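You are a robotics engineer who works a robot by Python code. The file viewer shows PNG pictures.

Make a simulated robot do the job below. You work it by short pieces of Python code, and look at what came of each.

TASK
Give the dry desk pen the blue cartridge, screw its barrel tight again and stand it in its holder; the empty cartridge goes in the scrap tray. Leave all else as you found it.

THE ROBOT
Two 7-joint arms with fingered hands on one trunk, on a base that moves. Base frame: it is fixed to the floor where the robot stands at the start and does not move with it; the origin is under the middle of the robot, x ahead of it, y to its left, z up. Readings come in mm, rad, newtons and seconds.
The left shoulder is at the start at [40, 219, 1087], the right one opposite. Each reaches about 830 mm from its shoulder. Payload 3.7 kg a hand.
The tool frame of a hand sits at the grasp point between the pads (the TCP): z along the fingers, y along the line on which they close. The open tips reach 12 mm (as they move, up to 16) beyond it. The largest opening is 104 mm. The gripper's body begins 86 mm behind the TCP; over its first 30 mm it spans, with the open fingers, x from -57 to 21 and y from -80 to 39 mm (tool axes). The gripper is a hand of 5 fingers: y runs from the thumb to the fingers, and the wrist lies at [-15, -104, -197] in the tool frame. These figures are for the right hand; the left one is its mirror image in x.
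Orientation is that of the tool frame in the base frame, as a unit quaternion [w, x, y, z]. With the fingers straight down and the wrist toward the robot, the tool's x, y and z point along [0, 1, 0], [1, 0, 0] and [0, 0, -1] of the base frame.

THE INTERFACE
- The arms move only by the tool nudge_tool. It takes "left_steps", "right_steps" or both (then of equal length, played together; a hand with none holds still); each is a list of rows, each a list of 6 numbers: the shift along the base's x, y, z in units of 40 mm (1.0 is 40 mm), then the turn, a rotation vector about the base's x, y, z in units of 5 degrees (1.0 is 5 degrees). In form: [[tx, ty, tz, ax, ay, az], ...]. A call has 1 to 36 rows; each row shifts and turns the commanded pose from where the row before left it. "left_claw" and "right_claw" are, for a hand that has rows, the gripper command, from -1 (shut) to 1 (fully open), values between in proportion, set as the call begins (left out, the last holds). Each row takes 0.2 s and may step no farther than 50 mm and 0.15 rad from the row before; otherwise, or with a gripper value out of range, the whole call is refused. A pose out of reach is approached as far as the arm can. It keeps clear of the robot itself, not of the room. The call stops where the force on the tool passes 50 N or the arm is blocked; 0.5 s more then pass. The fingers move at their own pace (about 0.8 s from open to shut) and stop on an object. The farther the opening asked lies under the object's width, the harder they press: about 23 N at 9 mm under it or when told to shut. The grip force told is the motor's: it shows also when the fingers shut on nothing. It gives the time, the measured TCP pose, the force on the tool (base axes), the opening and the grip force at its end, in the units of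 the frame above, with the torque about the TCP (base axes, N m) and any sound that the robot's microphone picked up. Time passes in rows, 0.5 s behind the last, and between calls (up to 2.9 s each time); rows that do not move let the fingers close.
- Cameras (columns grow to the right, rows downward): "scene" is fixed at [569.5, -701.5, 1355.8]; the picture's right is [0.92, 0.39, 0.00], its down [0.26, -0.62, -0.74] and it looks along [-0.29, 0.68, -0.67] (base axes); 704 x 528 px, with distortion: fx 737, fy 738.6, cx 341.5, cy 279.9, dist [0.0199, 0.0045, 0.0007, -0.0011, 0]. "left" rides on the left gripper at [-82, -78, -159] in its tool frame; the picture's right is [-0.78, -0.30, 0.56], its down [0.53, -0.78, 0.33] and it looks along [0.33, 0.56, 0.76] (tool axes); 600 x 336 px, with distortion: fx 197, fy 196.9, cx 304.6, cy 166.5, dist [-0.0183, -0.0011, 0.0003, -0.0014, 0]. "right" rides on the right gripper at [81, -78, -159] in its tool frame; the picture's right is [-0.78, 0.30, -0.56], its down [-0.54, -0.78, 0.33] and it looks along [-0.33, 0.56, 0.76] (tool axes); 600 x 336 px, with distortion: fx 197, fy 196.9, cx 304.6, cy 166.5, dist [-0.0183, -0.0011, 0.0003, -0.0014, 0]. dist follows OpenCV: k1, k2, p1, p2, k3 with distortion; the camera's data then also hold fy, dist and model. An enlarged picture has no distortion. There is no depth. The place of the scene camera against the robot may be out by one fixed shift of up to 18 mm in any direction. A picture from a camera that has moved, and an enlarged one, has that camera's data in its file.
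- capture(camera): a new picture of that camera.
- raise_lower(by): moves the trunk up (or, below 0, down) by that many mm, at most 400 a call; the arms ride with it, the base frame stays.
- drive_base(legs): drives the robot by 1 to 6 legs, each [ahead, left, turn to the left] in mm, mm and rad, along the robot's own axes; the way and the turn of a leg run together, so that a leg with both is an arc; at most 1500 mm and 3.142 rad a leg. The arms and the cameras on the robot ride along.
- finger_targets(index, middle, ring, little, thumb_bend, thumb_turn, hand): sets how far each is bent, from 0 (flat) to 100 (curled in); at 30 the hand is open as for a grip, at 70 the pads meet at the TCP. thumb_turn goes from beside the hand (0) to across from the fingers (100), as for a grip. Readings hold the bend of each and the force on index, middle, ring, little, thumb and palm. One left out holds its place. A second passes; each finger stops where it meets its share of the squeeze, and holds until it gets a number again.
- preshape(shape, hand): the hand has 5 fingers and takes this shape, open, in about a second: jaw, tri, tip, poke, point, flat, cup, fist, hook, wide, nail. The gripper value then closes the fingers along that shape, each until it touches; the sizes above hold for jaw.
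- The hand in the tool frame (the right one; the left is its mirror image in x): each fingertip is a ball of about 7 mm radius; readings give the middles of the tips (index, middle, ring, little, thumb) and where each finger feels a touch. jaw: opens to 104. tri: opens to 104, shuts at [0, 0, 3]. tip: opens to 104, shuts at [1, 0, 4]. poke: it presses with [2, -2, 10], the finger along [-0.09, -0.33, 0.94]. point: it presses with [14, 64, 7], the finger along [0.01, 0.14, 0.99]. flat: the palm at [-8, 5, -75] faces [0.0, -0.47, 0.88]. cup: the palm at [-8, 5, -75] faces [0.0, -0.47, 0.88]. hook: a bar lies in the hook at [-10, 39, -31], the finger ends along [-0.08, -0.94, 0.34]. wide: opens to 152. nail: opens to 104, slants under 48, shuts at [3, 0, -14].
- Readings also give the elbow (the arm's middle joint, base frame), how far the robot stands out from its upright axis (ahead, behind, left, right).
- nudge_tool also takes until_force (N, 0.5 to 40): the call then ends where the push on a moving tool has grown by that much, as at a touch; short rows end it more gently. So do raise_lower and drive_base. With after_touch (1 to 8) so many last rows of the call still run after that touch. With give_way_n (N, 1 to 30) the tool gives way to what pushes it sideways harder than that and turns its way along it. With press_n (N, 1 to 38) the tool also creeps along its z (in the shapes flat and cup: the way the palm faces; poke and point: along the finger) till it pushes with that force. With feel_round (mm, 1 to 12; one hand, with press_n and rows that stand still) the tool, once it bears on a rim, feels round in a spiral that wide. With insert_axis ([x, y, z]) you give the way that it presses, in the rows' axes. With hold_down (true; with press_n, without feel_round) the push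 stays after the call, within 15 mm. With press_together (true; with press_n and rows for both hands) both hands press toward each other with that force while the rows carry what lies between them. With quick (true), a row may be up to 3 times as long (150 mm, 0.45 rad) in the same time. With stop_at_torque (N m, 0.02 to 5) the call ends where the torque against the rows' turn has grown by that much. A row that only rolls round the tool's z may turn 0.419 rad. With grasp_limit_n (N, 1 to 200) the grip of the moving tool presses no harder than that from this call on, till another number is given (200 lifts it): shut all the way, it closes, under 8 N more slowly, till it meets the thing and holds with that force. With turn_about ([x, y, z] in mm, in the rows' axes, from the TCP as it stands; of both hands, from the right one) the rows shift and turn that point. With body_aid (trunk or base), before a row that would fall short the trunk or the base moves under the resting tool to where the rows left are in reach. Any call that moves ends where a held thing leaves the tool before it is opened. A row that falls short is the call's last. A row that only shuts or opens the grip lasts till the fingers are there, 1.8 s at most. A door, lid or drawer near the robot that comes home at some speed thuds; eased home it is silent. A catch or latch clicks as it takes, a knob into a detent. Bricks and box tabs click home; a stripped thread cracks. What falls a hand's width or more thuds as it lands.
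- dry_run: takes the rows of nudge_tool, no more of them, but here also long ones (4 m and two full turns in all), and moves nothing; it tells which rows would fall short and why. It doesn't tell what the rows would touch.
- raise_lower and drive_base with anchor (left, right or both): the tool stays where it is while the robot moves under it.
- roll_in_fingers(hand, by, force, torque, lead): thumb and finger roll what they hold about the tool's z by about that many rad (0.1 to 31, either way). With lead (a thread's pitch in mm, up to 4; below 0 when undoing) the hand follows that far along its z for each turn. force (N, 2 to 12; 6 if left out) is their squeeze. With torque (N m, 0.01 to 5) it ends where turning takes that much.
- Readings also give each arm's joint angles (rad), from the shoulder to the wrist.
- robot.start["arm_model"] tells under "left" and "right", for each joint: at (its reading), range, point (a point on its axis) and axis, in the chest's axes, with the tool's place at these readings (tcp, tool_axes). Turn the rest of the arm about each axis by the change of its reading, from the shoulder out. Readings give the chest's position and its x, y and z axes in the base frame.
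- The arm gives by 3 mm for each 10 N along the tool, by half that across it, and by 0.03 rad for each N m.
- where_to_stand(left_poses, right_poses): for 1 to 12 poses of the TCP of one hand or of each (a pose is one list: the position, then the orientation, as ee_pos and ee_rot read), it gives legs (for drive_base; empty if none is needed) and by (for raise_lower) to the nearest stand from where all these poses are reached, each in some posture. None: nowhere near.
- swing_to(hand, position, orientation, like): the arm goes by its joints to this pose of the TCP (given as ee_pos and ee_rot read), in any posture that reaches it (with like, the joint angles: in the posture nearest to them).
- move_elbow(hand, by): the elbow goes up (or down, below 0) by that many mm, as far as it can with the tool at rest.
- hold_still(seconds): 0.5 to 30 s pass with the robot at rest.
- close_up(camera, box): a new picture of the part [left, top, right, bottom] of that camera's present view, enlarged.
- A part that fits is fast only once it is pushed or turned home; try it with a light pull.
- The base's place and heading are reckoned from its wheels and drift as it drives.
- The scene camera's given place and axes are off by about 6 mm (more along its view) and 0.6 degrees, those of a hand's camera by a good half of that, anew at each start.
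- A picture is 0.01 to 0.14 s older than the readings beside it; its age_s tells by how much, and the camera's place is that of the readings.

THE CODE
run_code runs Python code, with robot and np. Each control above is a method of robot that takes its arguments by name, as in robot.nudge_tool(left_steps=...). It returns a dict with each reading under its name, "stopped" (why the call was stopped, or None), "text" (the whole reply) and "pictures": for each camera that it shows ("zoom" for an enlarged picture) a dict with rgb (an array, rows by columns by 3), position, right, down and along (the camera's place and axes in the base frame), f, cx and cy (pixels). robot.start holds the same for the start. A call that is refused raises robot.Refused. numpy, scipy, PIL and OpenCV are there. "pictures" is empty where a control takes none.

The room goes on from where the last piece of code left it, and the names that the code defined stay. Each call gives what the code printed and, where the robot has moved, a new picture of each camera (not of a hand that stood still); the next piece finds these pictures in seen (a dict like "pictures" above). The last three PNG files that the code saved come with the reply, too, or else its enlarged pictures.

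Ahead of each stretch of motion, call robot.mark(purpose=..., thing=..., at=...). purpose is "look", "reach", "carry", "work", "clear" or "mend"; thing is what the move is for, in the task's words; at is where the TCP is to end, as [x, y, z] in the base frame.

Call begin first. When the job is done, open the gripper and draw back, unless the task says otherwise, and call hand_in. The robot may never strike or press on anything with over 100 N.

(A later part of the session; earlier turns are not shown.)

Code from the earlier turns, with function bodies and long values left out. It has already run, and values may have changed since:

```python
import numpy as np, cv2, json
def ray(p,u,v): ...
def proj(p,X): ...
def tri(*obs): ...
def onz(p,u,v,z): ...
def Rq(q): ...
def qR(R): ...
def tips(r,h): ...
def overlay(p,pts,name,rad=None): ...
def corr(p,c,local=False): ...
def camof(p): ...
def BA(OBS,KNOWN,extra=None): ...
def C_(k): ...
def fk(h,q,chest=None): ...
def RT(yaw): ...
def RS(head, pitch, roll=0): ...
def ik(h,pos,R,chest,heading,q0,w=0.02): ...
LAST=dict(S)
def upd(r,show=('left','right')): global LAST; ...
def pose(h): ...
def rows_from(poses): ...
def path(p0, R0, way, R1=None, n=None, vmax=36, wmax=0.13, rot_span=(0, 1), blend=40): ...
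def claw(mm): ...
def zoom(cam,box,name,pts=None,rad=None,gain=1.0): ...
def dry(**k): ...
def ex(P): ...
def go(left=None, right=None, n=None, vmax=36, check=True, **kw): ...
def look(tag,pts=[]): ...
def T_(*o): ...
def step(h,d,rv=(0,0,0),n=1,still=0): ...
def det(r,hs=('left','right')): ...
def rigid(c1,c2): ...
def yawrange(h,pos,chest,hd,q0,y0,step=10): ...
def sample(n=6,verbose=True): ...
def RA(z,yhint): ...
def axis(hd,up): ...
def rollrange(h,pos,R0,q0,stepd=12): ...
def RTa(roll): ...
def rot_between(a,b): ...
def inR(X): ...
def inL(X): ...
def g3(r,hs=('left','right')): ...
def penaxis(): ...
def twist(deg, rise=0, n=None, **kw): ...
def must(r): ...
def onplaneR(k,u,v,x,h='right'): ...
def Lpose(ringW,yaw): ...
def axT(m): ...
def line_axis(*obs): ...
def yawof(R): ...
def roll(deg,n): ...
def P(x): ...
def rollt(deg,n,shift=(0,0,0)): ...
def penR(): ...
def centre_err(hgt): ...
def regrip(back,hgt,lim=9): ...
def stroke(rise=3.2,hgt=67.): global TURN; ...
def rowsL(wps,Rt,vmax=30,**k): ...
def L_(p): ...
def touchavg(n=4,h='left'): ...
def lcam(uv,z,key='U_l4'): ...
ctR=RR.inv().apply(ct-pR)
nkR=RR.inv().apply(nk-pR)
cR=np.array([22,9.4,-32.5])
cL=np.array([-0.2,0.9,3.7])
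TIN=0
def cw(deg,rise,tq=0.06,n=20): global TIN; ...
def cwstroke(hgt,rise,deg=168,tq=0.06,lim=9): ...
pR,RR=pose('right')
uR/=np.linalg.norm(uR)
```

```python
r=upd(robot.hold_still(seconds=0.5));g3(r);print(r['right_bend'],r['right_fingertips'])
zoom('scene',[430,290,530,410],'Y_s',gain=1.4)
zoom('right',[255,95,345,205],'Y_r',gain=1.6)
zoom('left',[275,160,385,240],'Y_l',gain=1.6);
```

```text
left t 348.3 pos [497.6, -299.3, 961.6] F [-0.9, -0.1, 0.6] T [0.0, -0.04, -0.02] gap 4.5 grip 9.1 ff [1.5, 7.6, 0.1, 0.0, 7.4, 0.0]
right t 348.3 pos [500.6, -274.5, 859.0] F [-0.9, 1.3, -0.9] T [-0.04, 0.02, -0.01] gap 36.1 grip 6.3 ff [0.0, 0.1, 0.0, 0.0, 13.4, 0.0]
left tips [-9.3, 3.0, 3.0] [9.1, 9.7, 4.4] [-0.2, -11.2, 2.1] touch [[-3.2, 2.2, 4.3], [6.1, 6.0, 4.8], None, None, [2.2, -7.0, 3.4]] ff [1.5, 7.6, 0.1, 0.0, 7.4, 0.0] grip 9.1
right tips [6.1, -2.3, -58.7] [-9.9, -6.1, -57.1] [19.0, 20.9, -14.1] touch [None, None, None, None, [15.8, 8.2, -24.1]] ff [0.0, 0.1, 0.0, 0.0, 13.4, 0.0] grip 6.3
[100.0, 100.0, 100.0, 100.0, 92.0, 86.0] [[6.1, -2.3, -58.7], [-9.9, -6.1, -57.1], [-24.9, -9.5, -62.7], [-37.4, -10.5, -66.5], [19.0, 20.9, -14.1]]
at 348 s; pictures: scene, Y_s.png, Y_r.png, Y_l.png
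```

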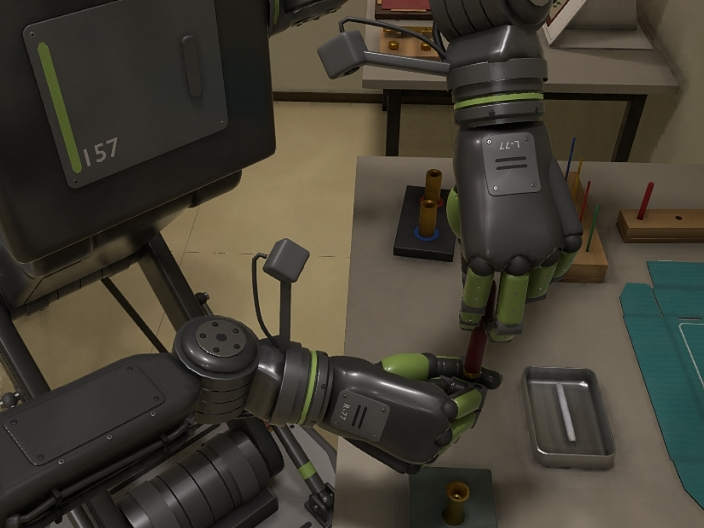

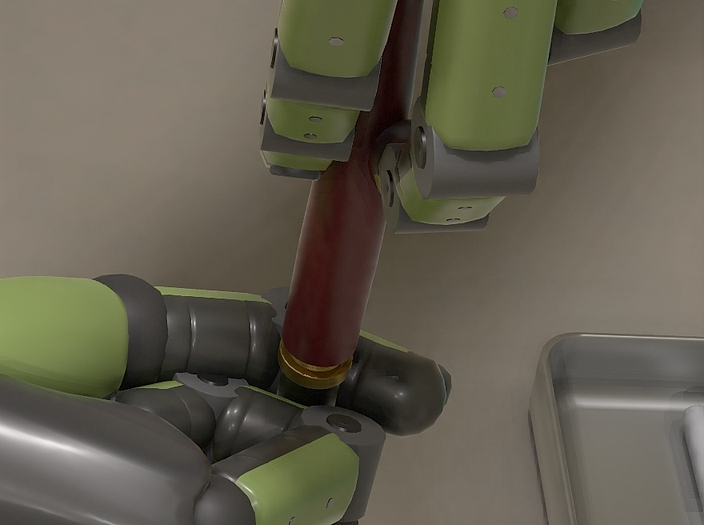

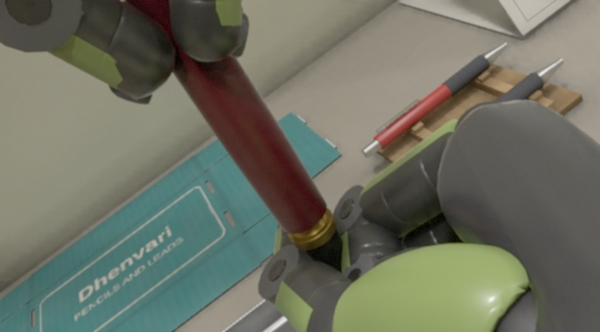

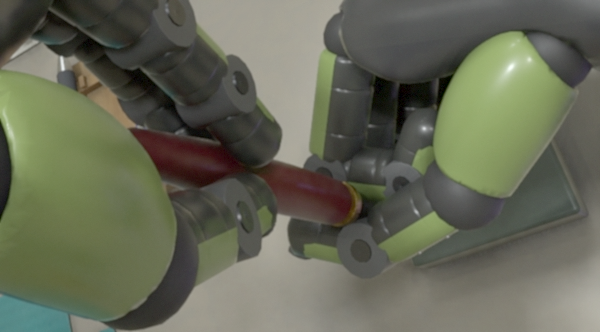

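```python
pL,RL=pose('left');pR,RR=pose('right')
o=[('Y_s',(315,362),(349,190)),('Y_r',(310,226),(207,60)),('Y_l',(350,203),(140,150))]
print(line_axis(*o),line_axis(o[0],o[1]),line_axis(o[1],o[2]))
c_=T_(('Y_s',315,362),('Y_r',310,226),('Y_l',350,203));print(c_,RR.inv().apply(c_[0]-pR),cR)
g=pL+RL.apply([1.9,0,3.7]);print(g,(g-c_[0])/np.linalg.norm(g-c_[0]),'tool z',-RL.apply([0,0,1.]))
print(penR(),centre_err(65))
```

```text
[ 0.019 -0.028  0.999] [ 0.014 -0.047  0.999] [ 0.093 -0.025  0.995]
(array([ 497.9, -297.2,  893.3]), [0.9, 1.1, 1.8]) [ 22.254   9.771 -33.292] [ 22.    9.4 -32.5]
[ 499.363 -298.2    957.997] [ 0.023 -0.015  1.   ] tool z [-0.026 -0.052  0.998]
(array([ 497.877, -296.492,  892.728]), array([-0.008, -0.067,  0.998])) (array([-0.623, -0.857, -0.288]), array([0.863, 1.   , 0.074]))
at 348 s; pictures: none, as the robot has not moved
```

```python
robot.mark(purpose='mend',thing='desk pen',at=[float(v) for v in pL+[-2.4,-3,0]])
r=upd(robot.nudge_tool(left_steps=step('l',[-2.4,-3.0,0],n=2,still=1)));g3(r)
zoom('scene',[450,358,490,388],'Y_s',gain=1.4)
zoom('right',[294,154,322,182],'Y_r3',gain=1.6);
```

```text
left t 349.1 pos [496.4, -303.5, 962.5] F [-0.9, 0.4, 1.0] T [-0.02, -0.03, -0.03] gap 4.5 grip 8.2 ff [1.1, 7.4, 0.1, 0.0, 7.2, 0.0]
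right t 349.1 pos [500.6, -274.7, 859.1] F [-0.2, 0.4, -0.6] T [0.02, -0.03, 0.01] gap 35.9 grip 6.5 ff [0.0, 0.0, 0.0, 0.0, 13.1, 0.1]
left tips [-9.3, 3.0, 3.0] [9.1, 9.7, 4.4] [-0.2, -11.2, 2.1] touch [[-2.6, 2.3, 2.8], [7.4, 5.8, 3.8], None, None, [2.1, -7.0, 3.0]] ff [1.1, 7.4, 0.1, 0.0, 7.2, 0.0] grip 8.2
right tips [6.1, -2.3, -58.7] [-9.9, -6.1, -57.1] [19.0, 20.9, -14.1] touch [None, None, None, None, [15.9, 8.0, -23.9]] ff [0.0, 0.0, 0.0, 0.0, 13.1, 0.1] grip 6.5
at 349 s; pictures: scene, left, Y_s.png, Y_r3.png
```

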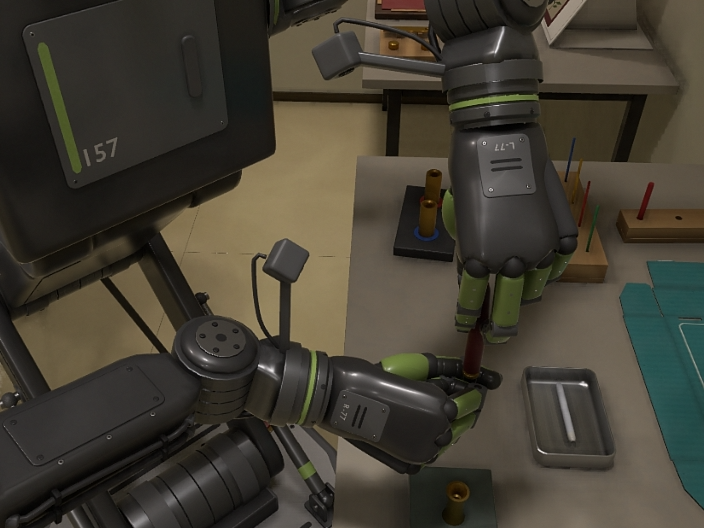

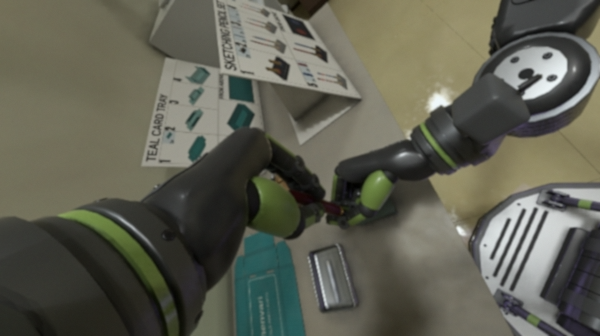

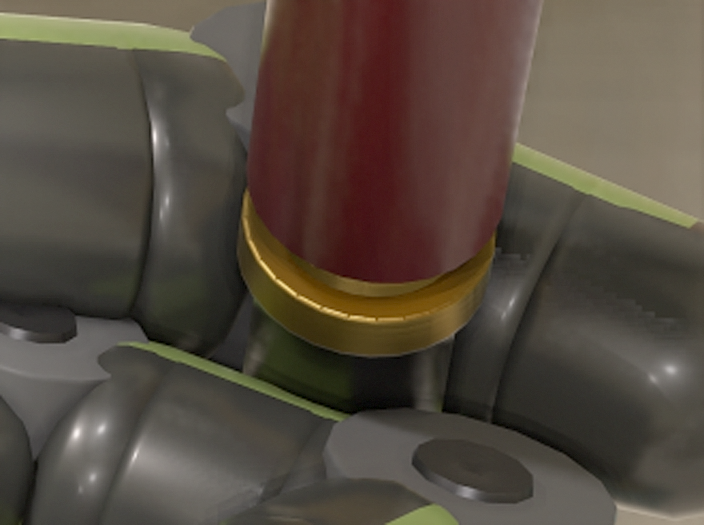

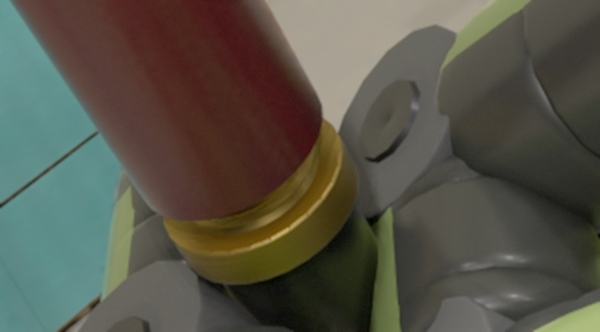

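```python
b_,u=penR()
r=upd(robot.nudge_tool(left_steps=step('l',u*4,n=2,still=2)));det(r);g3(r,('right',))
zoom('scene',[450,358,490,388],'Y_s',gain=1.4)
zoom('right',[294,154,322,182],'Y_r3',gain=1.6);
```

```text
left t 350.0 pos [496.4, -303.1, 964.4] F [0.1, -0.3, -2.8] T [-0.01, 0.04, 0.0] gap 4.5 grip 8.5 ff [1.0, 6.4, 0.1, 0.1, 6.4, 0.0]
right t 350.0 pos [500.0, -276.2, 861.1] F [-0.2, 0.2, 3.2] T [-0.07, 0.04, -0.01] gap 35.9 grip 6.8 ff [0.1, 0.1, 0.1, 0.0, 13.3, 0.0]
left meanF [0.18, -0.08, -3.49] tips [[-8.2, 2.2, 3.0], [0.0, -12.7, 2.7]] touch [[-2.6, 3.0, 2.1], [7.9, 4.8, 3.8], None, None, [1.7, -6.4, 3.2]] rot [-0.022, 0.969, 0.247, 0.019]
right meanF [-0.15, 0.15, 3.69] tips [[6.1, -2.3, -58.7], [19.0, 20.9, -14.1]] touch [None, None, None, None, [15.3, 8.0, -23.9]] rot [-0.264, 0.703, 0.455, 0.479]
right tips [6.1, -2.3, -58.7] [-9.9, -6.1, -57.1] [19.0, 20.9, -14.1] touch [None, None, None, None, [15.3, 8.0, -23.9]] ff [0.1, 0.1, 0.1, 0.0, 13.3, 0.0] grip 6.8
at 350 s; pictures: scene, Y_s.png, Y_r3.png
```

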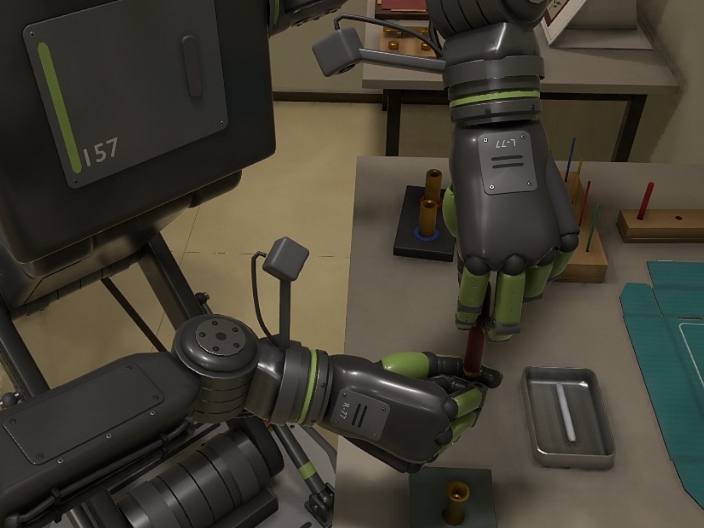

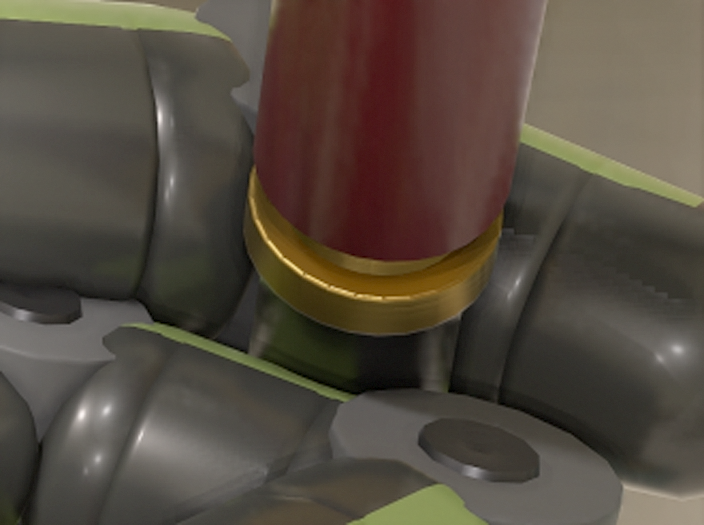

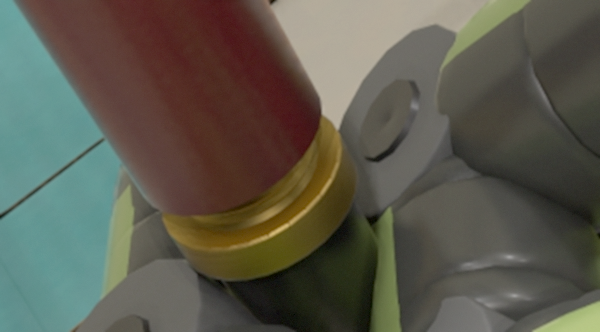

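```python
pR,RR=pose('right');uR=RR.inv().apply(np.array([-0.022,-0.07,0.997]));uR/=np.linalg.norm(uR)
robot.mark(purpose='work',thing='barrel of the desk pen',at=[float(v) for v in pose('left')[0]])
y=yawof(pose('left')[1])
rows=[[0.]*6]+rollt(96-y,8)
must(upd(robot.nudge_tool(left_steps=rows,left_claw=claw(30))));g3(LAST,('right',))
zoom('scene',[430,290,530,410],'Y_s',gain=1.4)
zoom('right',[225,15,345,200],'Y_r',gain=1.5)
zoom('left',[275,160,385,240],'Y_l',gain=1.6)
print(centre_err(65))
```

```text
left t 353.1 pos [495.1, -303.7, 965.5] F [-0.5, 0.1, -0.1] T [0.01, 0.01, 0.0] gap 30.6 grip 0.0 ff [0.1, 0.0, 0.1, 0.1, 0.0, 0.1]
right t 353.1 pos [500.1, -277.4, 860.6] F [0.3, 0.0, -1.1] T [-0.03, -0.01, -0.03] gap 35.9 grip 6.4 ff [0.0, 0.1, 0.0, 0.0, 13.3, 0.1]
right tips [6.1, -2.3, -58.7] [-9.9, -6.1, -57.1] [19.0, 20.9, -14.1] touch [None, None, None, None, [16.5, 7.9, -24.2]] ff [0.0, 0.1, 0.0, 0.0, 13.3, 0.1] grip 6.4
(array([ 0.734, -1.553, -2.732]), array([ 0.906, -0.132,  0.008]))
at 353 s; pictures: scene, left, Y_s.png, Y_r.png, Y_l.png
```

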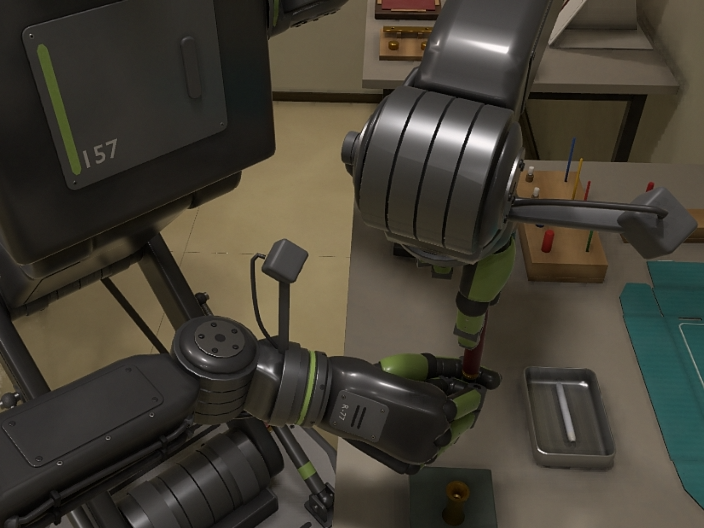

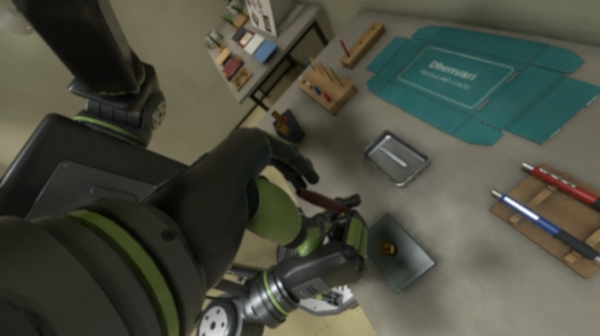

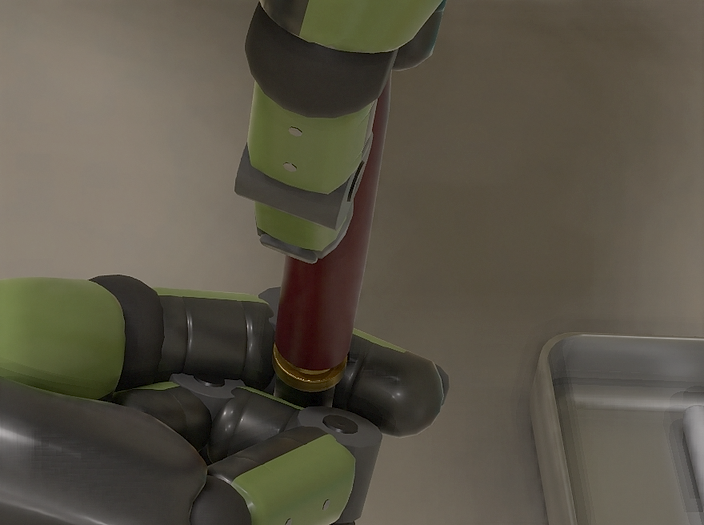

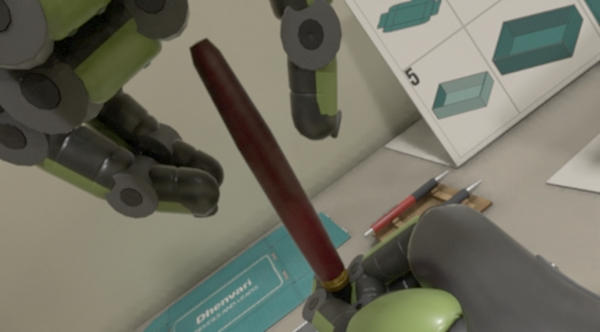

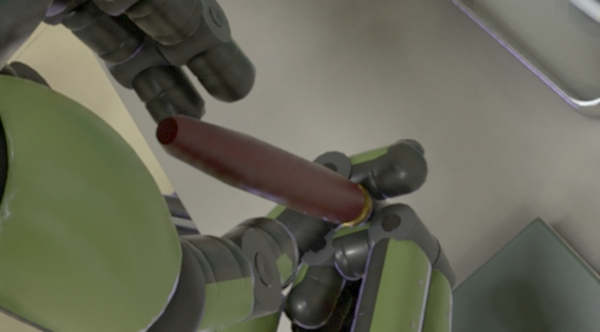

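```python
pL,RL=pose('left');pR,RR=pose('right')
t=T_(('Y_l',166,131),('Y_r',199,46));c_=T_(('Y_s',310,366),('Y_r',335,279),('Y_l',355,205));print(t,c_)
u=t[0]-c_[0];print(np.linalg.norm(u));u/=np.linalg.norm(u);print(u,RR.inv().apply(c_[0]-pR))
print('in L',L_(t[0]),L_(c_[0]),L_(c_[0]+u*65))
```

```text
(array([ 499.3, -305.9,  995.1]), [0.1, 0.1]) (array([ 498.6, -298.9,  894.3]), [0.5, 0.6, 0.2])
101.04518791115198
[ 0.007 -0.069  0.998] [ 22.357  10.375 -31.508]
in L [ -4.6  -1.  -29.6] [-2.4  0.5 71.4] [-3.8 -0.5  6.4]
at 353 s; pictures: none, as the robot has not moved
```

```python
cR=np.array([22.3,10.2,-31.8]);uR=RR.inv().apply(np.array([-0.005,-0.069,0.998]));uR/=np.linalg.norm(uR)
d=RL.apply([-3.0,-1.4,3.0]);rv=centre_err(65)[1];print(d,rv,centre_err(64.7))
r=must(upd(robot.nudge_tool(left_steps=step('l',d,rv,n=1,still=4),left_claw=-1,grasp_limit_n=9)));g3(r)
r=cw(168,-2.5);g3(r,('right',))
```

```text
[ 3.182 -0.903 -3.003] [0.689 0.686 0.051] (array([ 2.72 , -0.967, -2.961]), array([0.689, 0.686, 0.051]))
left t 354.6 pos [497.5, -305.2, 962.0] F [-0.2, -0.6, -0.2] T [0.01, 0.0, 0.0] gap 4.6 grip 6.2 ff [1.8, 0.6, 0.0, 0.0, 2.4, 0.0]
right t 354.6 pos [500.1, -277.5, 860.3] F [0.3, -0.7, -0.2] T [-0.01, 0.0, 0.0] gap 35.9 grip 6.6 ff [0.0, 0.0, 0.1, 0.0, 13.4, 0.0]
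left tips [-8.9, 7.8, 3.6] [8.6, 6.1, 3.9] [0.0, -13.7, 2.8] touch [[-4.9, 4.3, 5.1], [3.4, 3.1, 4.0], None, None, [0.5, -8.3, 3.7]] ff [1.8, 0.6, 0.0, 0.0, 2.4, 0.0] grip 6.2
right tips [6.1, -2.3, -58.7] [-9.9, -6.1, -57.1] [19.0, 20.9, -14.1] touch [None, None, None, None, [16.2, 8.2, -23.9]] ff [0.0, 0.0, 0.1, 0.0, 13.4, 0.0] grip 6.6
left t 359.0 pos [498.9, -303.3, 962.5] F [0.3, 0.4, 0.8] T [-0.02, 0.01, 0.0] gap 5.1 grip 8.9 ff [7.1, 4.9, 0.0, 0.1, 8.3, 0.1]
right t 359.0 pos [502.0, -275.9, 859.1] F [-1.0, 1.2, 0.7] T [-0.01, 0.03, -0.03] gap 36.1 grip 7.0 ff [0.0, 0.1, 0.0, 0.0, 13.7, 0.0]
left tips [-7.9, 7.2, 3.4] [8.6, 7.5, 3.4] [0.8, -13.3, 2.3] touch [[-5.0, 3.7, 3.4], [5.8, 3.0, 6.1], None, None, [1.7, -7.6, 3.0]] ff [7.1, 4.9, 0.0, 0.1, 8.3, 0.1] grip 8.9
TIN 662 []
right tips [6.1, -2.3, -58.7] [-9.9, -6.1, -57.1] [19.0, 20.9, -14.1] touch [None, None, None, None, [15.2, 8.3, -24.3]] ff [0.0, 0.1, 0.0, 0.0, 13.7, 0.0] grip 7.0
at 359 s; pictures: scene, left, Y_s.png, Y_r3.png
```

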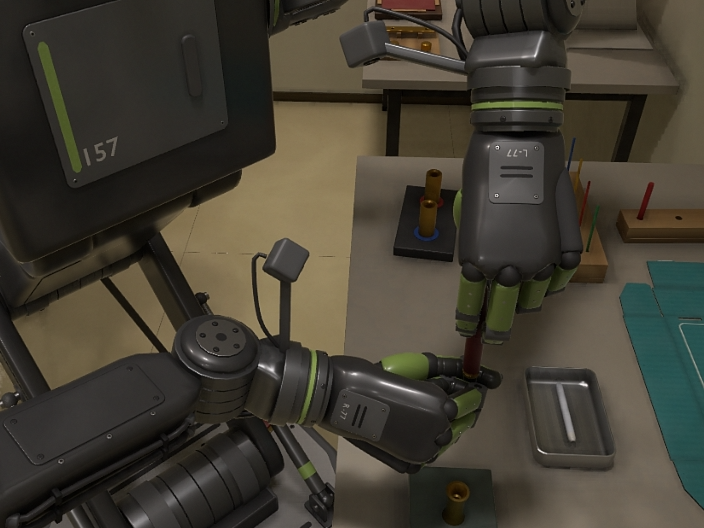

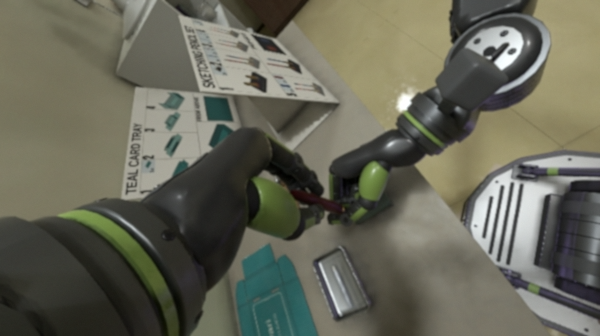

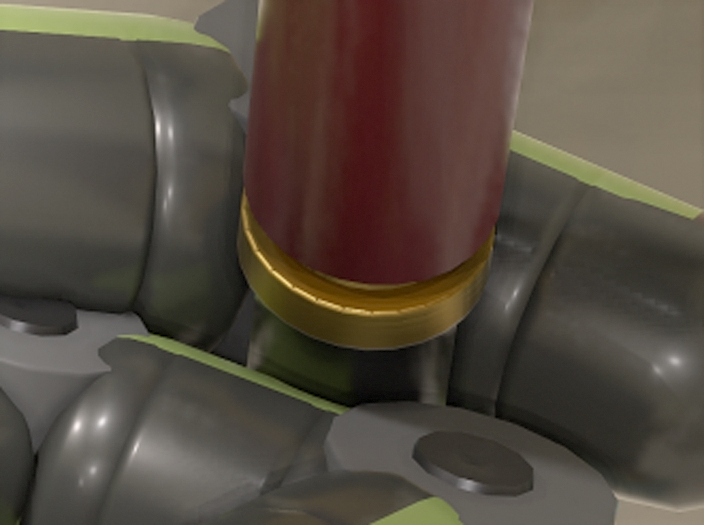

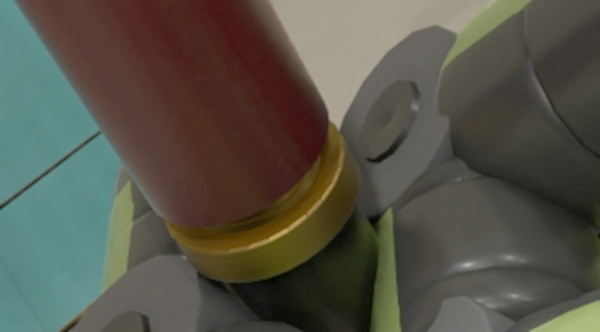

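```python
r=cwstroke(64.0,-3.0);g3(r,('right',))
```

```text
corr [-0.7  1.4 -1.5] [-1.2  0.  -0. ] yaw 96
left t 363.8 pos [498.8, -302.2, 959.1] F [1.3, -0.1, 1.6] T [0.02, 0.05, 0.02] gap 3.3 grip 7.2 ff [0.7, 1.1, 0.0, 0.0, 1.6, 0.0]
right t 363.8 pos [501.1, -275.8, 858.7] F [0.3, 0.2, -1.1] T [0.0, -0.01, -0.01] gap 36.1 grip 6.6 ff [0.0, 0.0, 0.0, 0.0, 13.5, 0.0]
left tips [-8.9, 3.9, 4.3] [9.1, 7.7, 4.0] [-0.5, -16.1, 4.2] touch [[-4.1, -0.4, 4.9], [5.3, 2.5, 3.7], None, None, [1.7, -9.5, 4.1]] ff [0.7, 1.1, 0.0, 0.0, 1.6, 0.0] grip 7.2
left t 368.2 pos [499.0, -298.5, 957.4] F [-0.2, -1.9, 2.4] T [-0.01, -0.01, 0.04] gap 1.6 grip 9.3 ff [3.0, 8.3, 0.0, 0.0, 8.7, 0.1]
right t 368.2 pos [501.2, -275.4, 859.4] F [-0.8, 1.2, -0.8] T [-0.01, -0.03, -0.01] gap 35.4 grip 18.1 ff [21.1, 0.0, 0.0, 0.0, 14.6, 0.0]
left tips [-9.0, 2.1, 4.2] [9.0, 8.9, 4.3] [0.9, -11.6, 2.3] touch [[-4.0, 1.0, 3.9], [6.0, 5.1, 5.1], None, None, [1.7, -7.1, 2.4]] ff [3.0, 8.3, 0.0, 0.0, 8.7, 0.1] grip 9.3
TIN 830 []
right tips [6.1, -0.5, -59.4] [-9.9, -6.1, -57.1] [18.9, 20.7, -16.4] touch [[11.1, 5.9, -35.2], None, None, None, [16.0, 9.2, -24.3]] ff [21.1, 0.0, 0.0, 0.0, 14.6, 0.0] grip 18.1
at 368 s; pictures: scene, left, Y_s.png, Y_r3.png
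```

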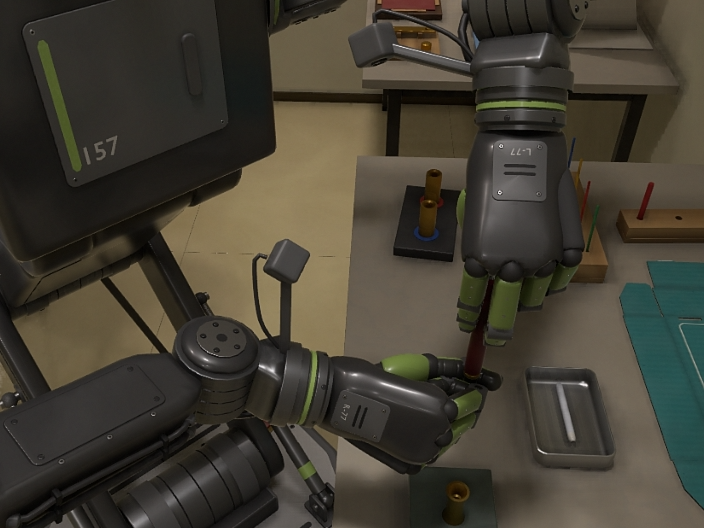

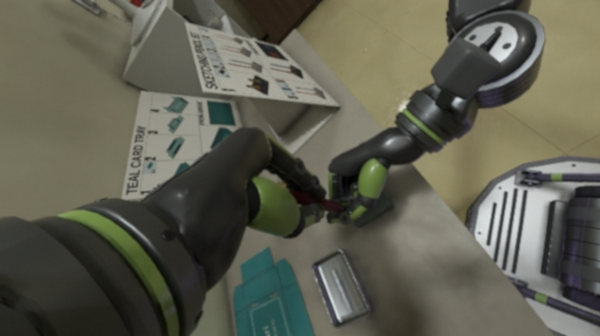

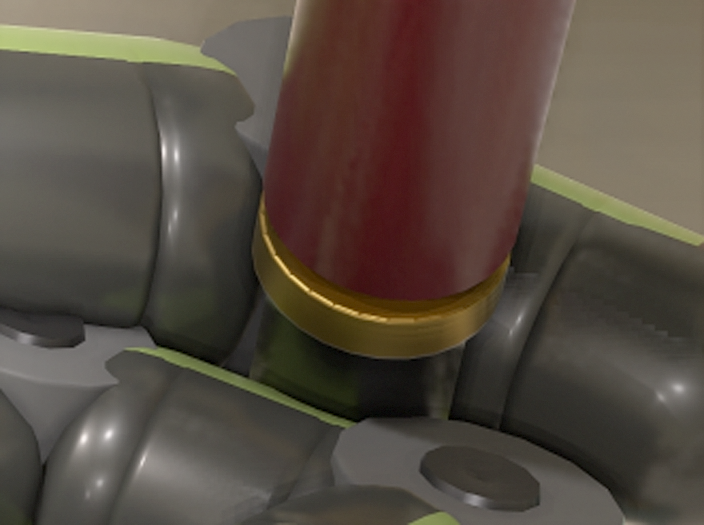

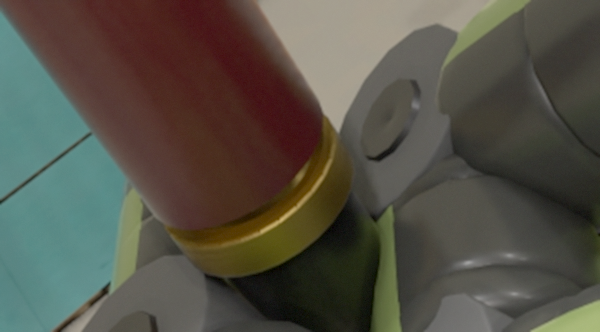

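```python
def back(yaw=96):
    y=yawof(pose('left')[1])
    rows=[[0.]*6]+rollt(yaw-y,int(np.ceil(abs(yaw-y)/23.+0.9)))
    r=upd(robot.nudge_tool(left_steps=rows,left_claw=claw(30)));g3(LAST,('right',))
    zoom('scene',[430,290,530,410],'Y_s',gain=1.4)
    zoom('right',[225,15,345,200],'Y_r',gain=1.5)
    zoom('left',[275,160,385,240],'Y_l',gain=1.6)
back()
```

```text
left t 371.5 pos [498.5, -300.3, 958.5] F [0.1, -0.1, -0.1] T [-0.02, 0.0, -0.01] gap 29.0 grip 0.1 ff [0.0, 0.0, 0.0, 0.0, 0.1, 0.1]
right t 371.5 pos [499.7, -276.2, 859.0] F [0.6, -0.4, 0.1] T [0.0, 0.03, 0.01] gap 35.3 grip 16.2 ff [18.9, 0.1, 0.0, 0.1, 14.0, 0.0]
right tips [6.1, -0.5, -59.4] [-9.9, -6.1, -57.1] [18.7, 22.2, -16.6] touch [[11.9, 9.5, -35.4], None, None, None, [16.5, 9.3, -25.6]] ff [18.9, 0.1, 0.0, 0.1, 14.0, 0.0] grip 16.2
at 372 s; pictures: scene, left, Y_s.png, Y_r.png, Y_l.png
```

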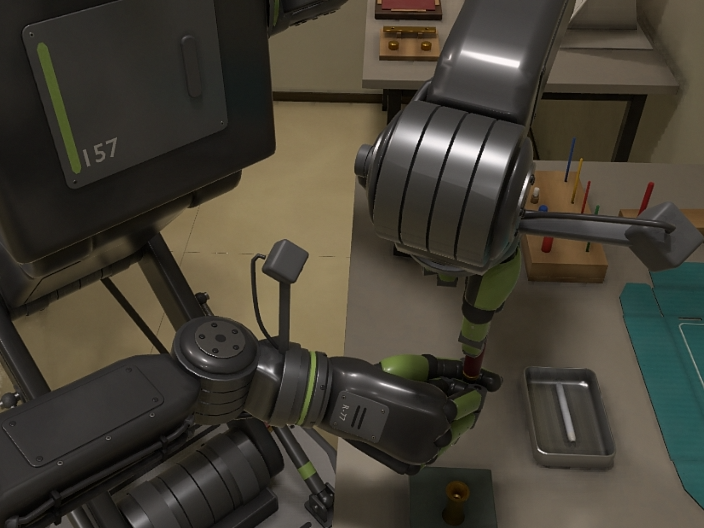

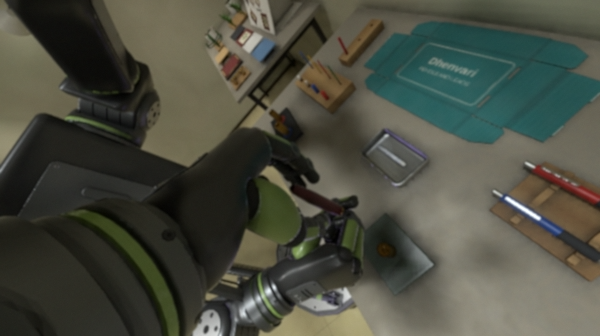

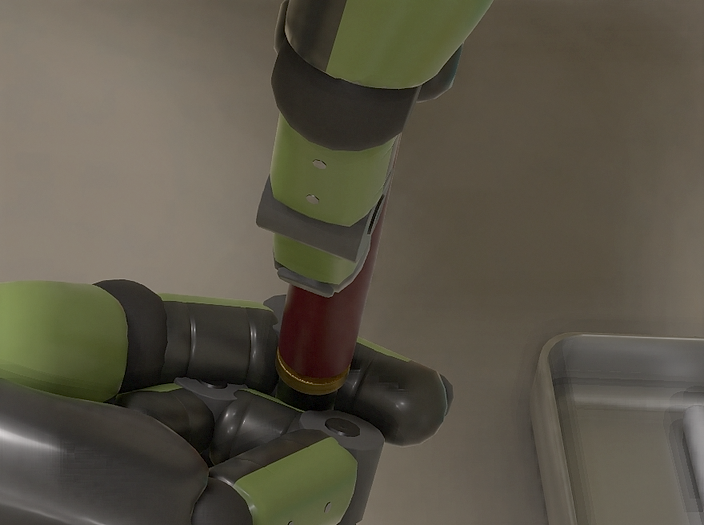

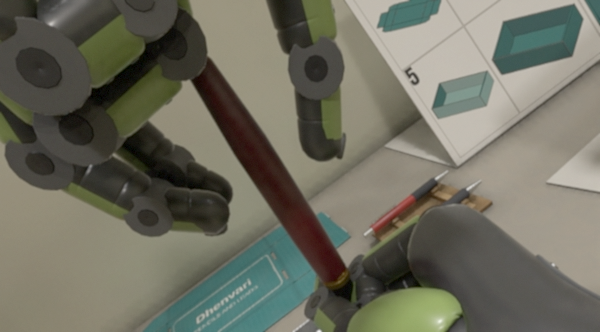

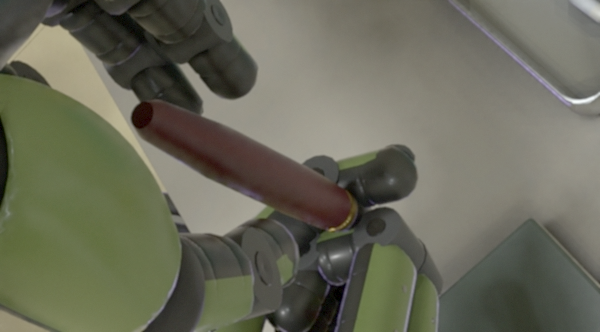

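```python
pL,RL=pose('left');pR,RR=pose('right')
o=[('Y_s',(313,369),(330,285)),('Y_r',(335,278),(208,72)),('Y_l',(340,208),(143,115))]
u=line_axis(*o);c_=T_(('Y_s',313,369),('Y_r',335,278),('Y_l',340,208));print(u,c_,RR.inv().apply(c_[0]-pR))
tL=lcam((143,115),L_(c_[0])[2]-99.7,'Y_l');print('in L',tL,L_(c_[0]),L_(c_[0]+u*63.5), 'axis via top',(pL+RL.apply(tL)-c_[0])/99.7)
print(LAST['right_bend'])
zoom('left',[320,185,375,235],'Y_l2',gain=1.8)
zoom('scene',[440,350,505,405],'Y_s2',gain=1.6)
zoom('right',[285,150,335,205],'Y_r2',gain=1.8);
```

```text
[ 0.026 -0.039  0.999] (array([ 499.4, -299.6,  894.6]), [0.6, 0.5, 0.2]) [ 23.542  12.418 -33.265]
in L [ -4.8  -1.2 -35.8] [-0.1 -2.7 63.9] [-2.3 -2.   0.4] axis via top [ 0.038 -0.032  0.999]
[100.0, 100.0, 100.0, 100.0, 94.0, 86.0]
at 372 s; pictures: Y_l2.png, Y_s2.png, Y_r2.png
```

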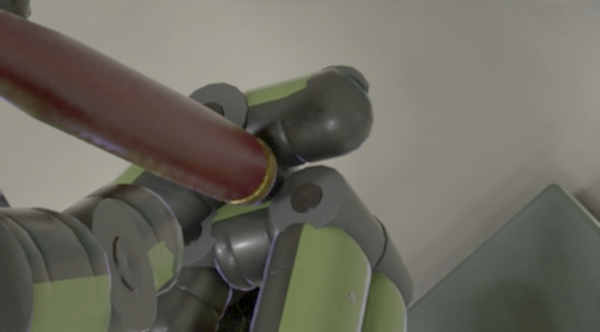

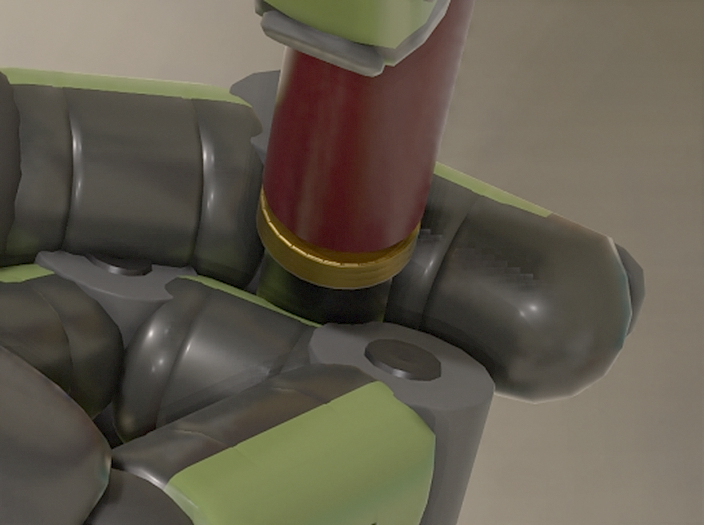

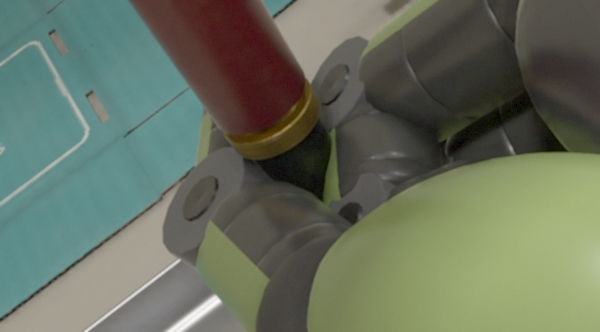

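```python
def centre_close(c,u,hgt,lim):
    global cR,uR,cL
    pL,RL=pose('left');pR,RR=pose('right')
    cR=RR.inv().apply(c-pR);uR=RR.inv().apply(u)
    dR=rot_between(RL.apply([0,0,1.]),-u);Rn=dR*RL
    pn=c+u*hgt-Rn.apply([-0.2,0.9,3.7]);print('move',(pn-pL).round(1),dR.as_rotvec(degrees=True).round(1))
    r=must(upd(robot.nudge_tool(left_steps=step('l',pn-pL,dR.as_rotvec(degrees=True),n=1,still=5),left_claw=-1,grasp_limit_n=lim)));g3(r)
    t=r['left_touch'];
    if t[0] is not None and t[1] is not None and t[4] is not None:
        cL=np.array([(t[0][0]+t[1][0]+2*t[4][0])/4,((t[0][1]+t[1][1])/2-4.4+t[4][1]+6.2)/2,3.7]);print('cL',cL.round(1))
    return r
uu=np.array([0.028,-0.038,0.999]);uu/=np.linalg.norm(uu)
r=centre_close(c_[0],uu,61.5,9)
```

```text
move [ 2.6 -2.7  1.2] [-0.8  2.   0.1]
left t 373.2 pos [502.8, -303.8, 957.7] F [0.6, -0.7, 1.3] T [0.0, -0.01, -0.01] gap 0.9 grip 6.5 ff [3.4, 3.7, 0.0, 0.1, 6.6, 0.0]
right t 373.2 pos [499.8, -276.3, 858.9] F [-0.3, -0.3, -0.8] T [0.01, 0.02, 0.01] gap 35.3 grip 16.4 ff [19.2, 0.0, 0.0, 0.0, 14.0, 0.1]
left tips [-8.2, 6.3, 5.3] [8.8, 9.6, 4.2] [0.2, -11.9, 2.3] touch [[-4.3, 4.1, 4.5], [5.2, 5.5, 3.5], None, None, [0.3, -4.4, 4.1]] ff [3.4, 3.7, 0.0, 0.1, 6.6, 0.0] grip 6.5
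right tips [6.1, -0.5, -59.4] [-9.9, -6.1, -57.1] [18.7, 22.2, -16.6] touch [[12.2, 8.9, -35.4], None, None, None, [15.8, 8.7, -25.1]] ff [19.2, 0.0, 0.0, 0.0, 14.0, 0.1] grip 16.4
cL [0.4 1.1 3.7]
at 373 s; pictures: scene, left
```

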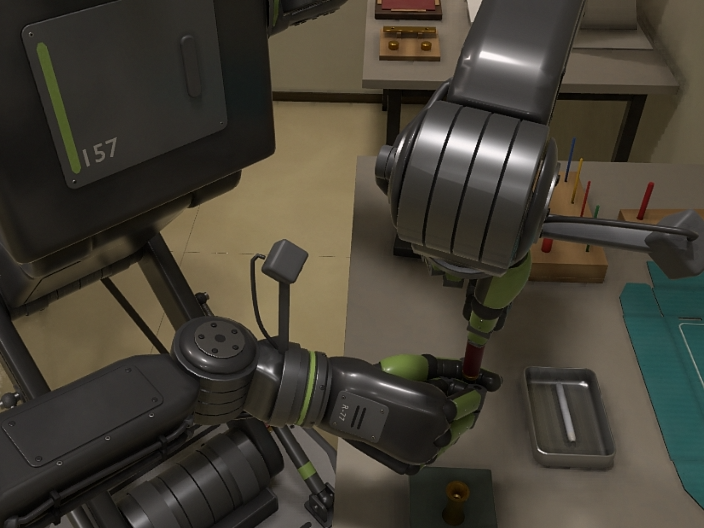

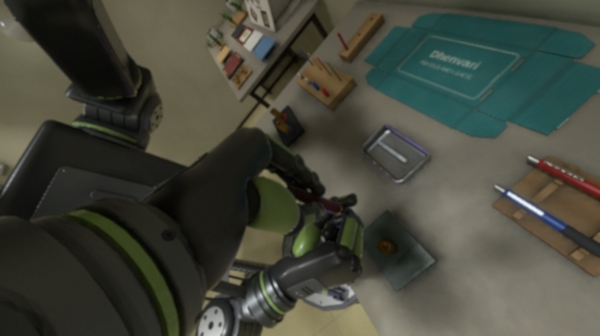

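```python
def penaxis():
    pL,RL=pose('left');return pL+RL.apply(cL),-RL.apply([0,0,1.])
r=cw(168,-2.5);g3(r,('right',))
```

```text
left t 378.4 pos [500.0, -301.1, 957.0] F [-0.4, 0.7, 1.8] T [-0.01, 0.01, 0.05] gap 2.3 grip 6.4 ff [3.7, 4.2, 0.1, 0.1, 7.5, 0.0]
right t 378.4 pos [500.9, -276.6, 860.1] F [0.3, -0.2, -0.4] T [0.06, -0.01, -0.02] gap 35.3 grip 17.0 ff [19.8, 0.0, 0.1, 0.0, 13.9, 0.0]
left tips [-8.8, 6.0, 4.5] [9.8, 9.9, 4.1] [0.2, -11.9, 2.3] touch [[-5.0, 2.8, 4.3], [6.2, 6.0, 4.0], None, None, [-0.6, -4.4, 2.7]] ff [3.7, 4.2, 0.1, 0.1, 7.5, 0.0] grip 6.4
TIN 998 []
right tips [6.5, -0.6, -59.4] [-9.9, -6.1, -57.1] [18.7, 22.2, -16.6] touch [[10.7, 9.2, -34.9], None, None, None, [16.2, 8.9, -25.1]] ff [19.8, 0.0, 0.1, 0.0, 13.9, 0.0] grip 17.0
at 378 s; pictures: scene, left, Y_s.png, Y_r3.png
```

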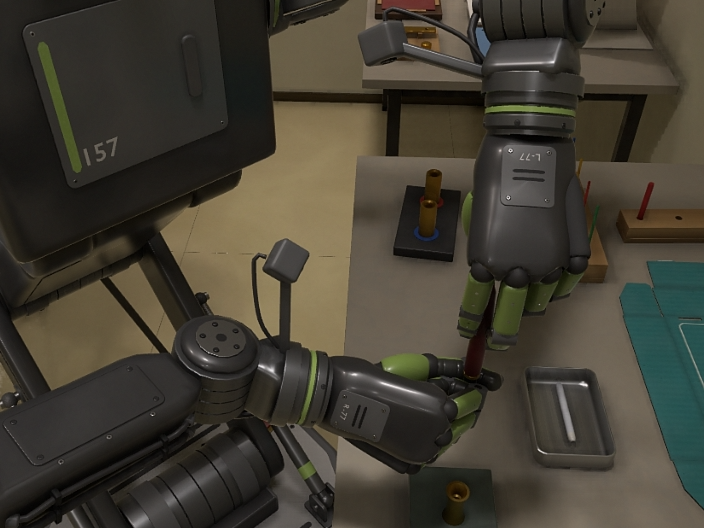

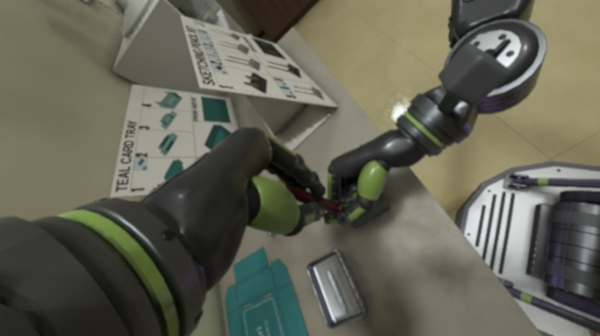

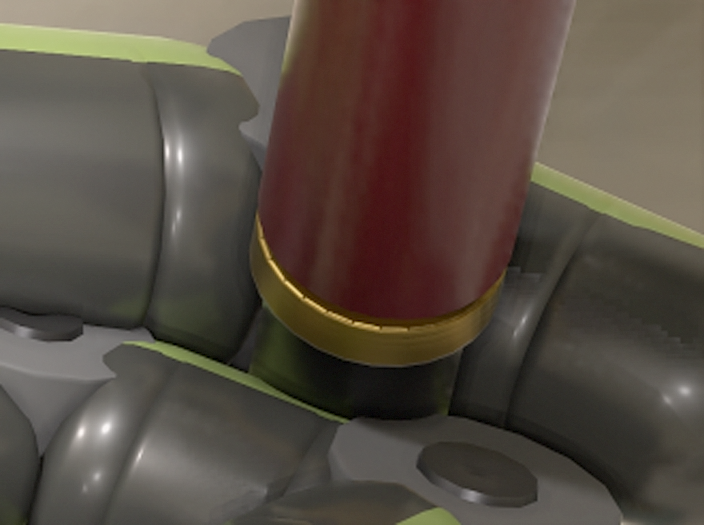

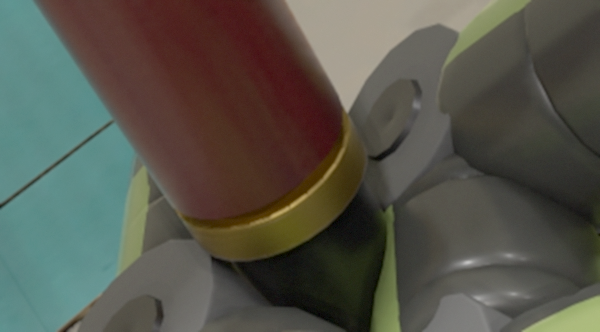

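```python
back()
```

```text
left t 382.3 pos [500.5, -300.7, 957.4] F [-0.2, 0.1, -1.1] T [-0.01, 0.02, 0.0] gap 32.3 grip 0.1 ff [0.1, 0.0, 0.0, 0.0, 0.0, 0.1]
right t 382.3 pos [500.6, -276.4, 858.4] F [0.1, 0.2, 0.2] T [0.01, -0.02, -0.03] gap 35.3 grip 15.6 ff [19.1, 0.1, 0.0, 0.1, 13.6, 0.0]
right tips [6.5, -0.6, -59.4] [-9.9, -6.1, -57.1] [18.7, 22.2, -16.6] touch [[10.9, 9.6, -34.9], None, None, None, [15.5, 9.3, -25.4]] ff [19.1, 0.1, 0.0, 0.1, 13.6, 0.0] grip 15.6
at 382 s; pictures: scene, left, Y_s.png, Y_r.png, Y_l.png
```

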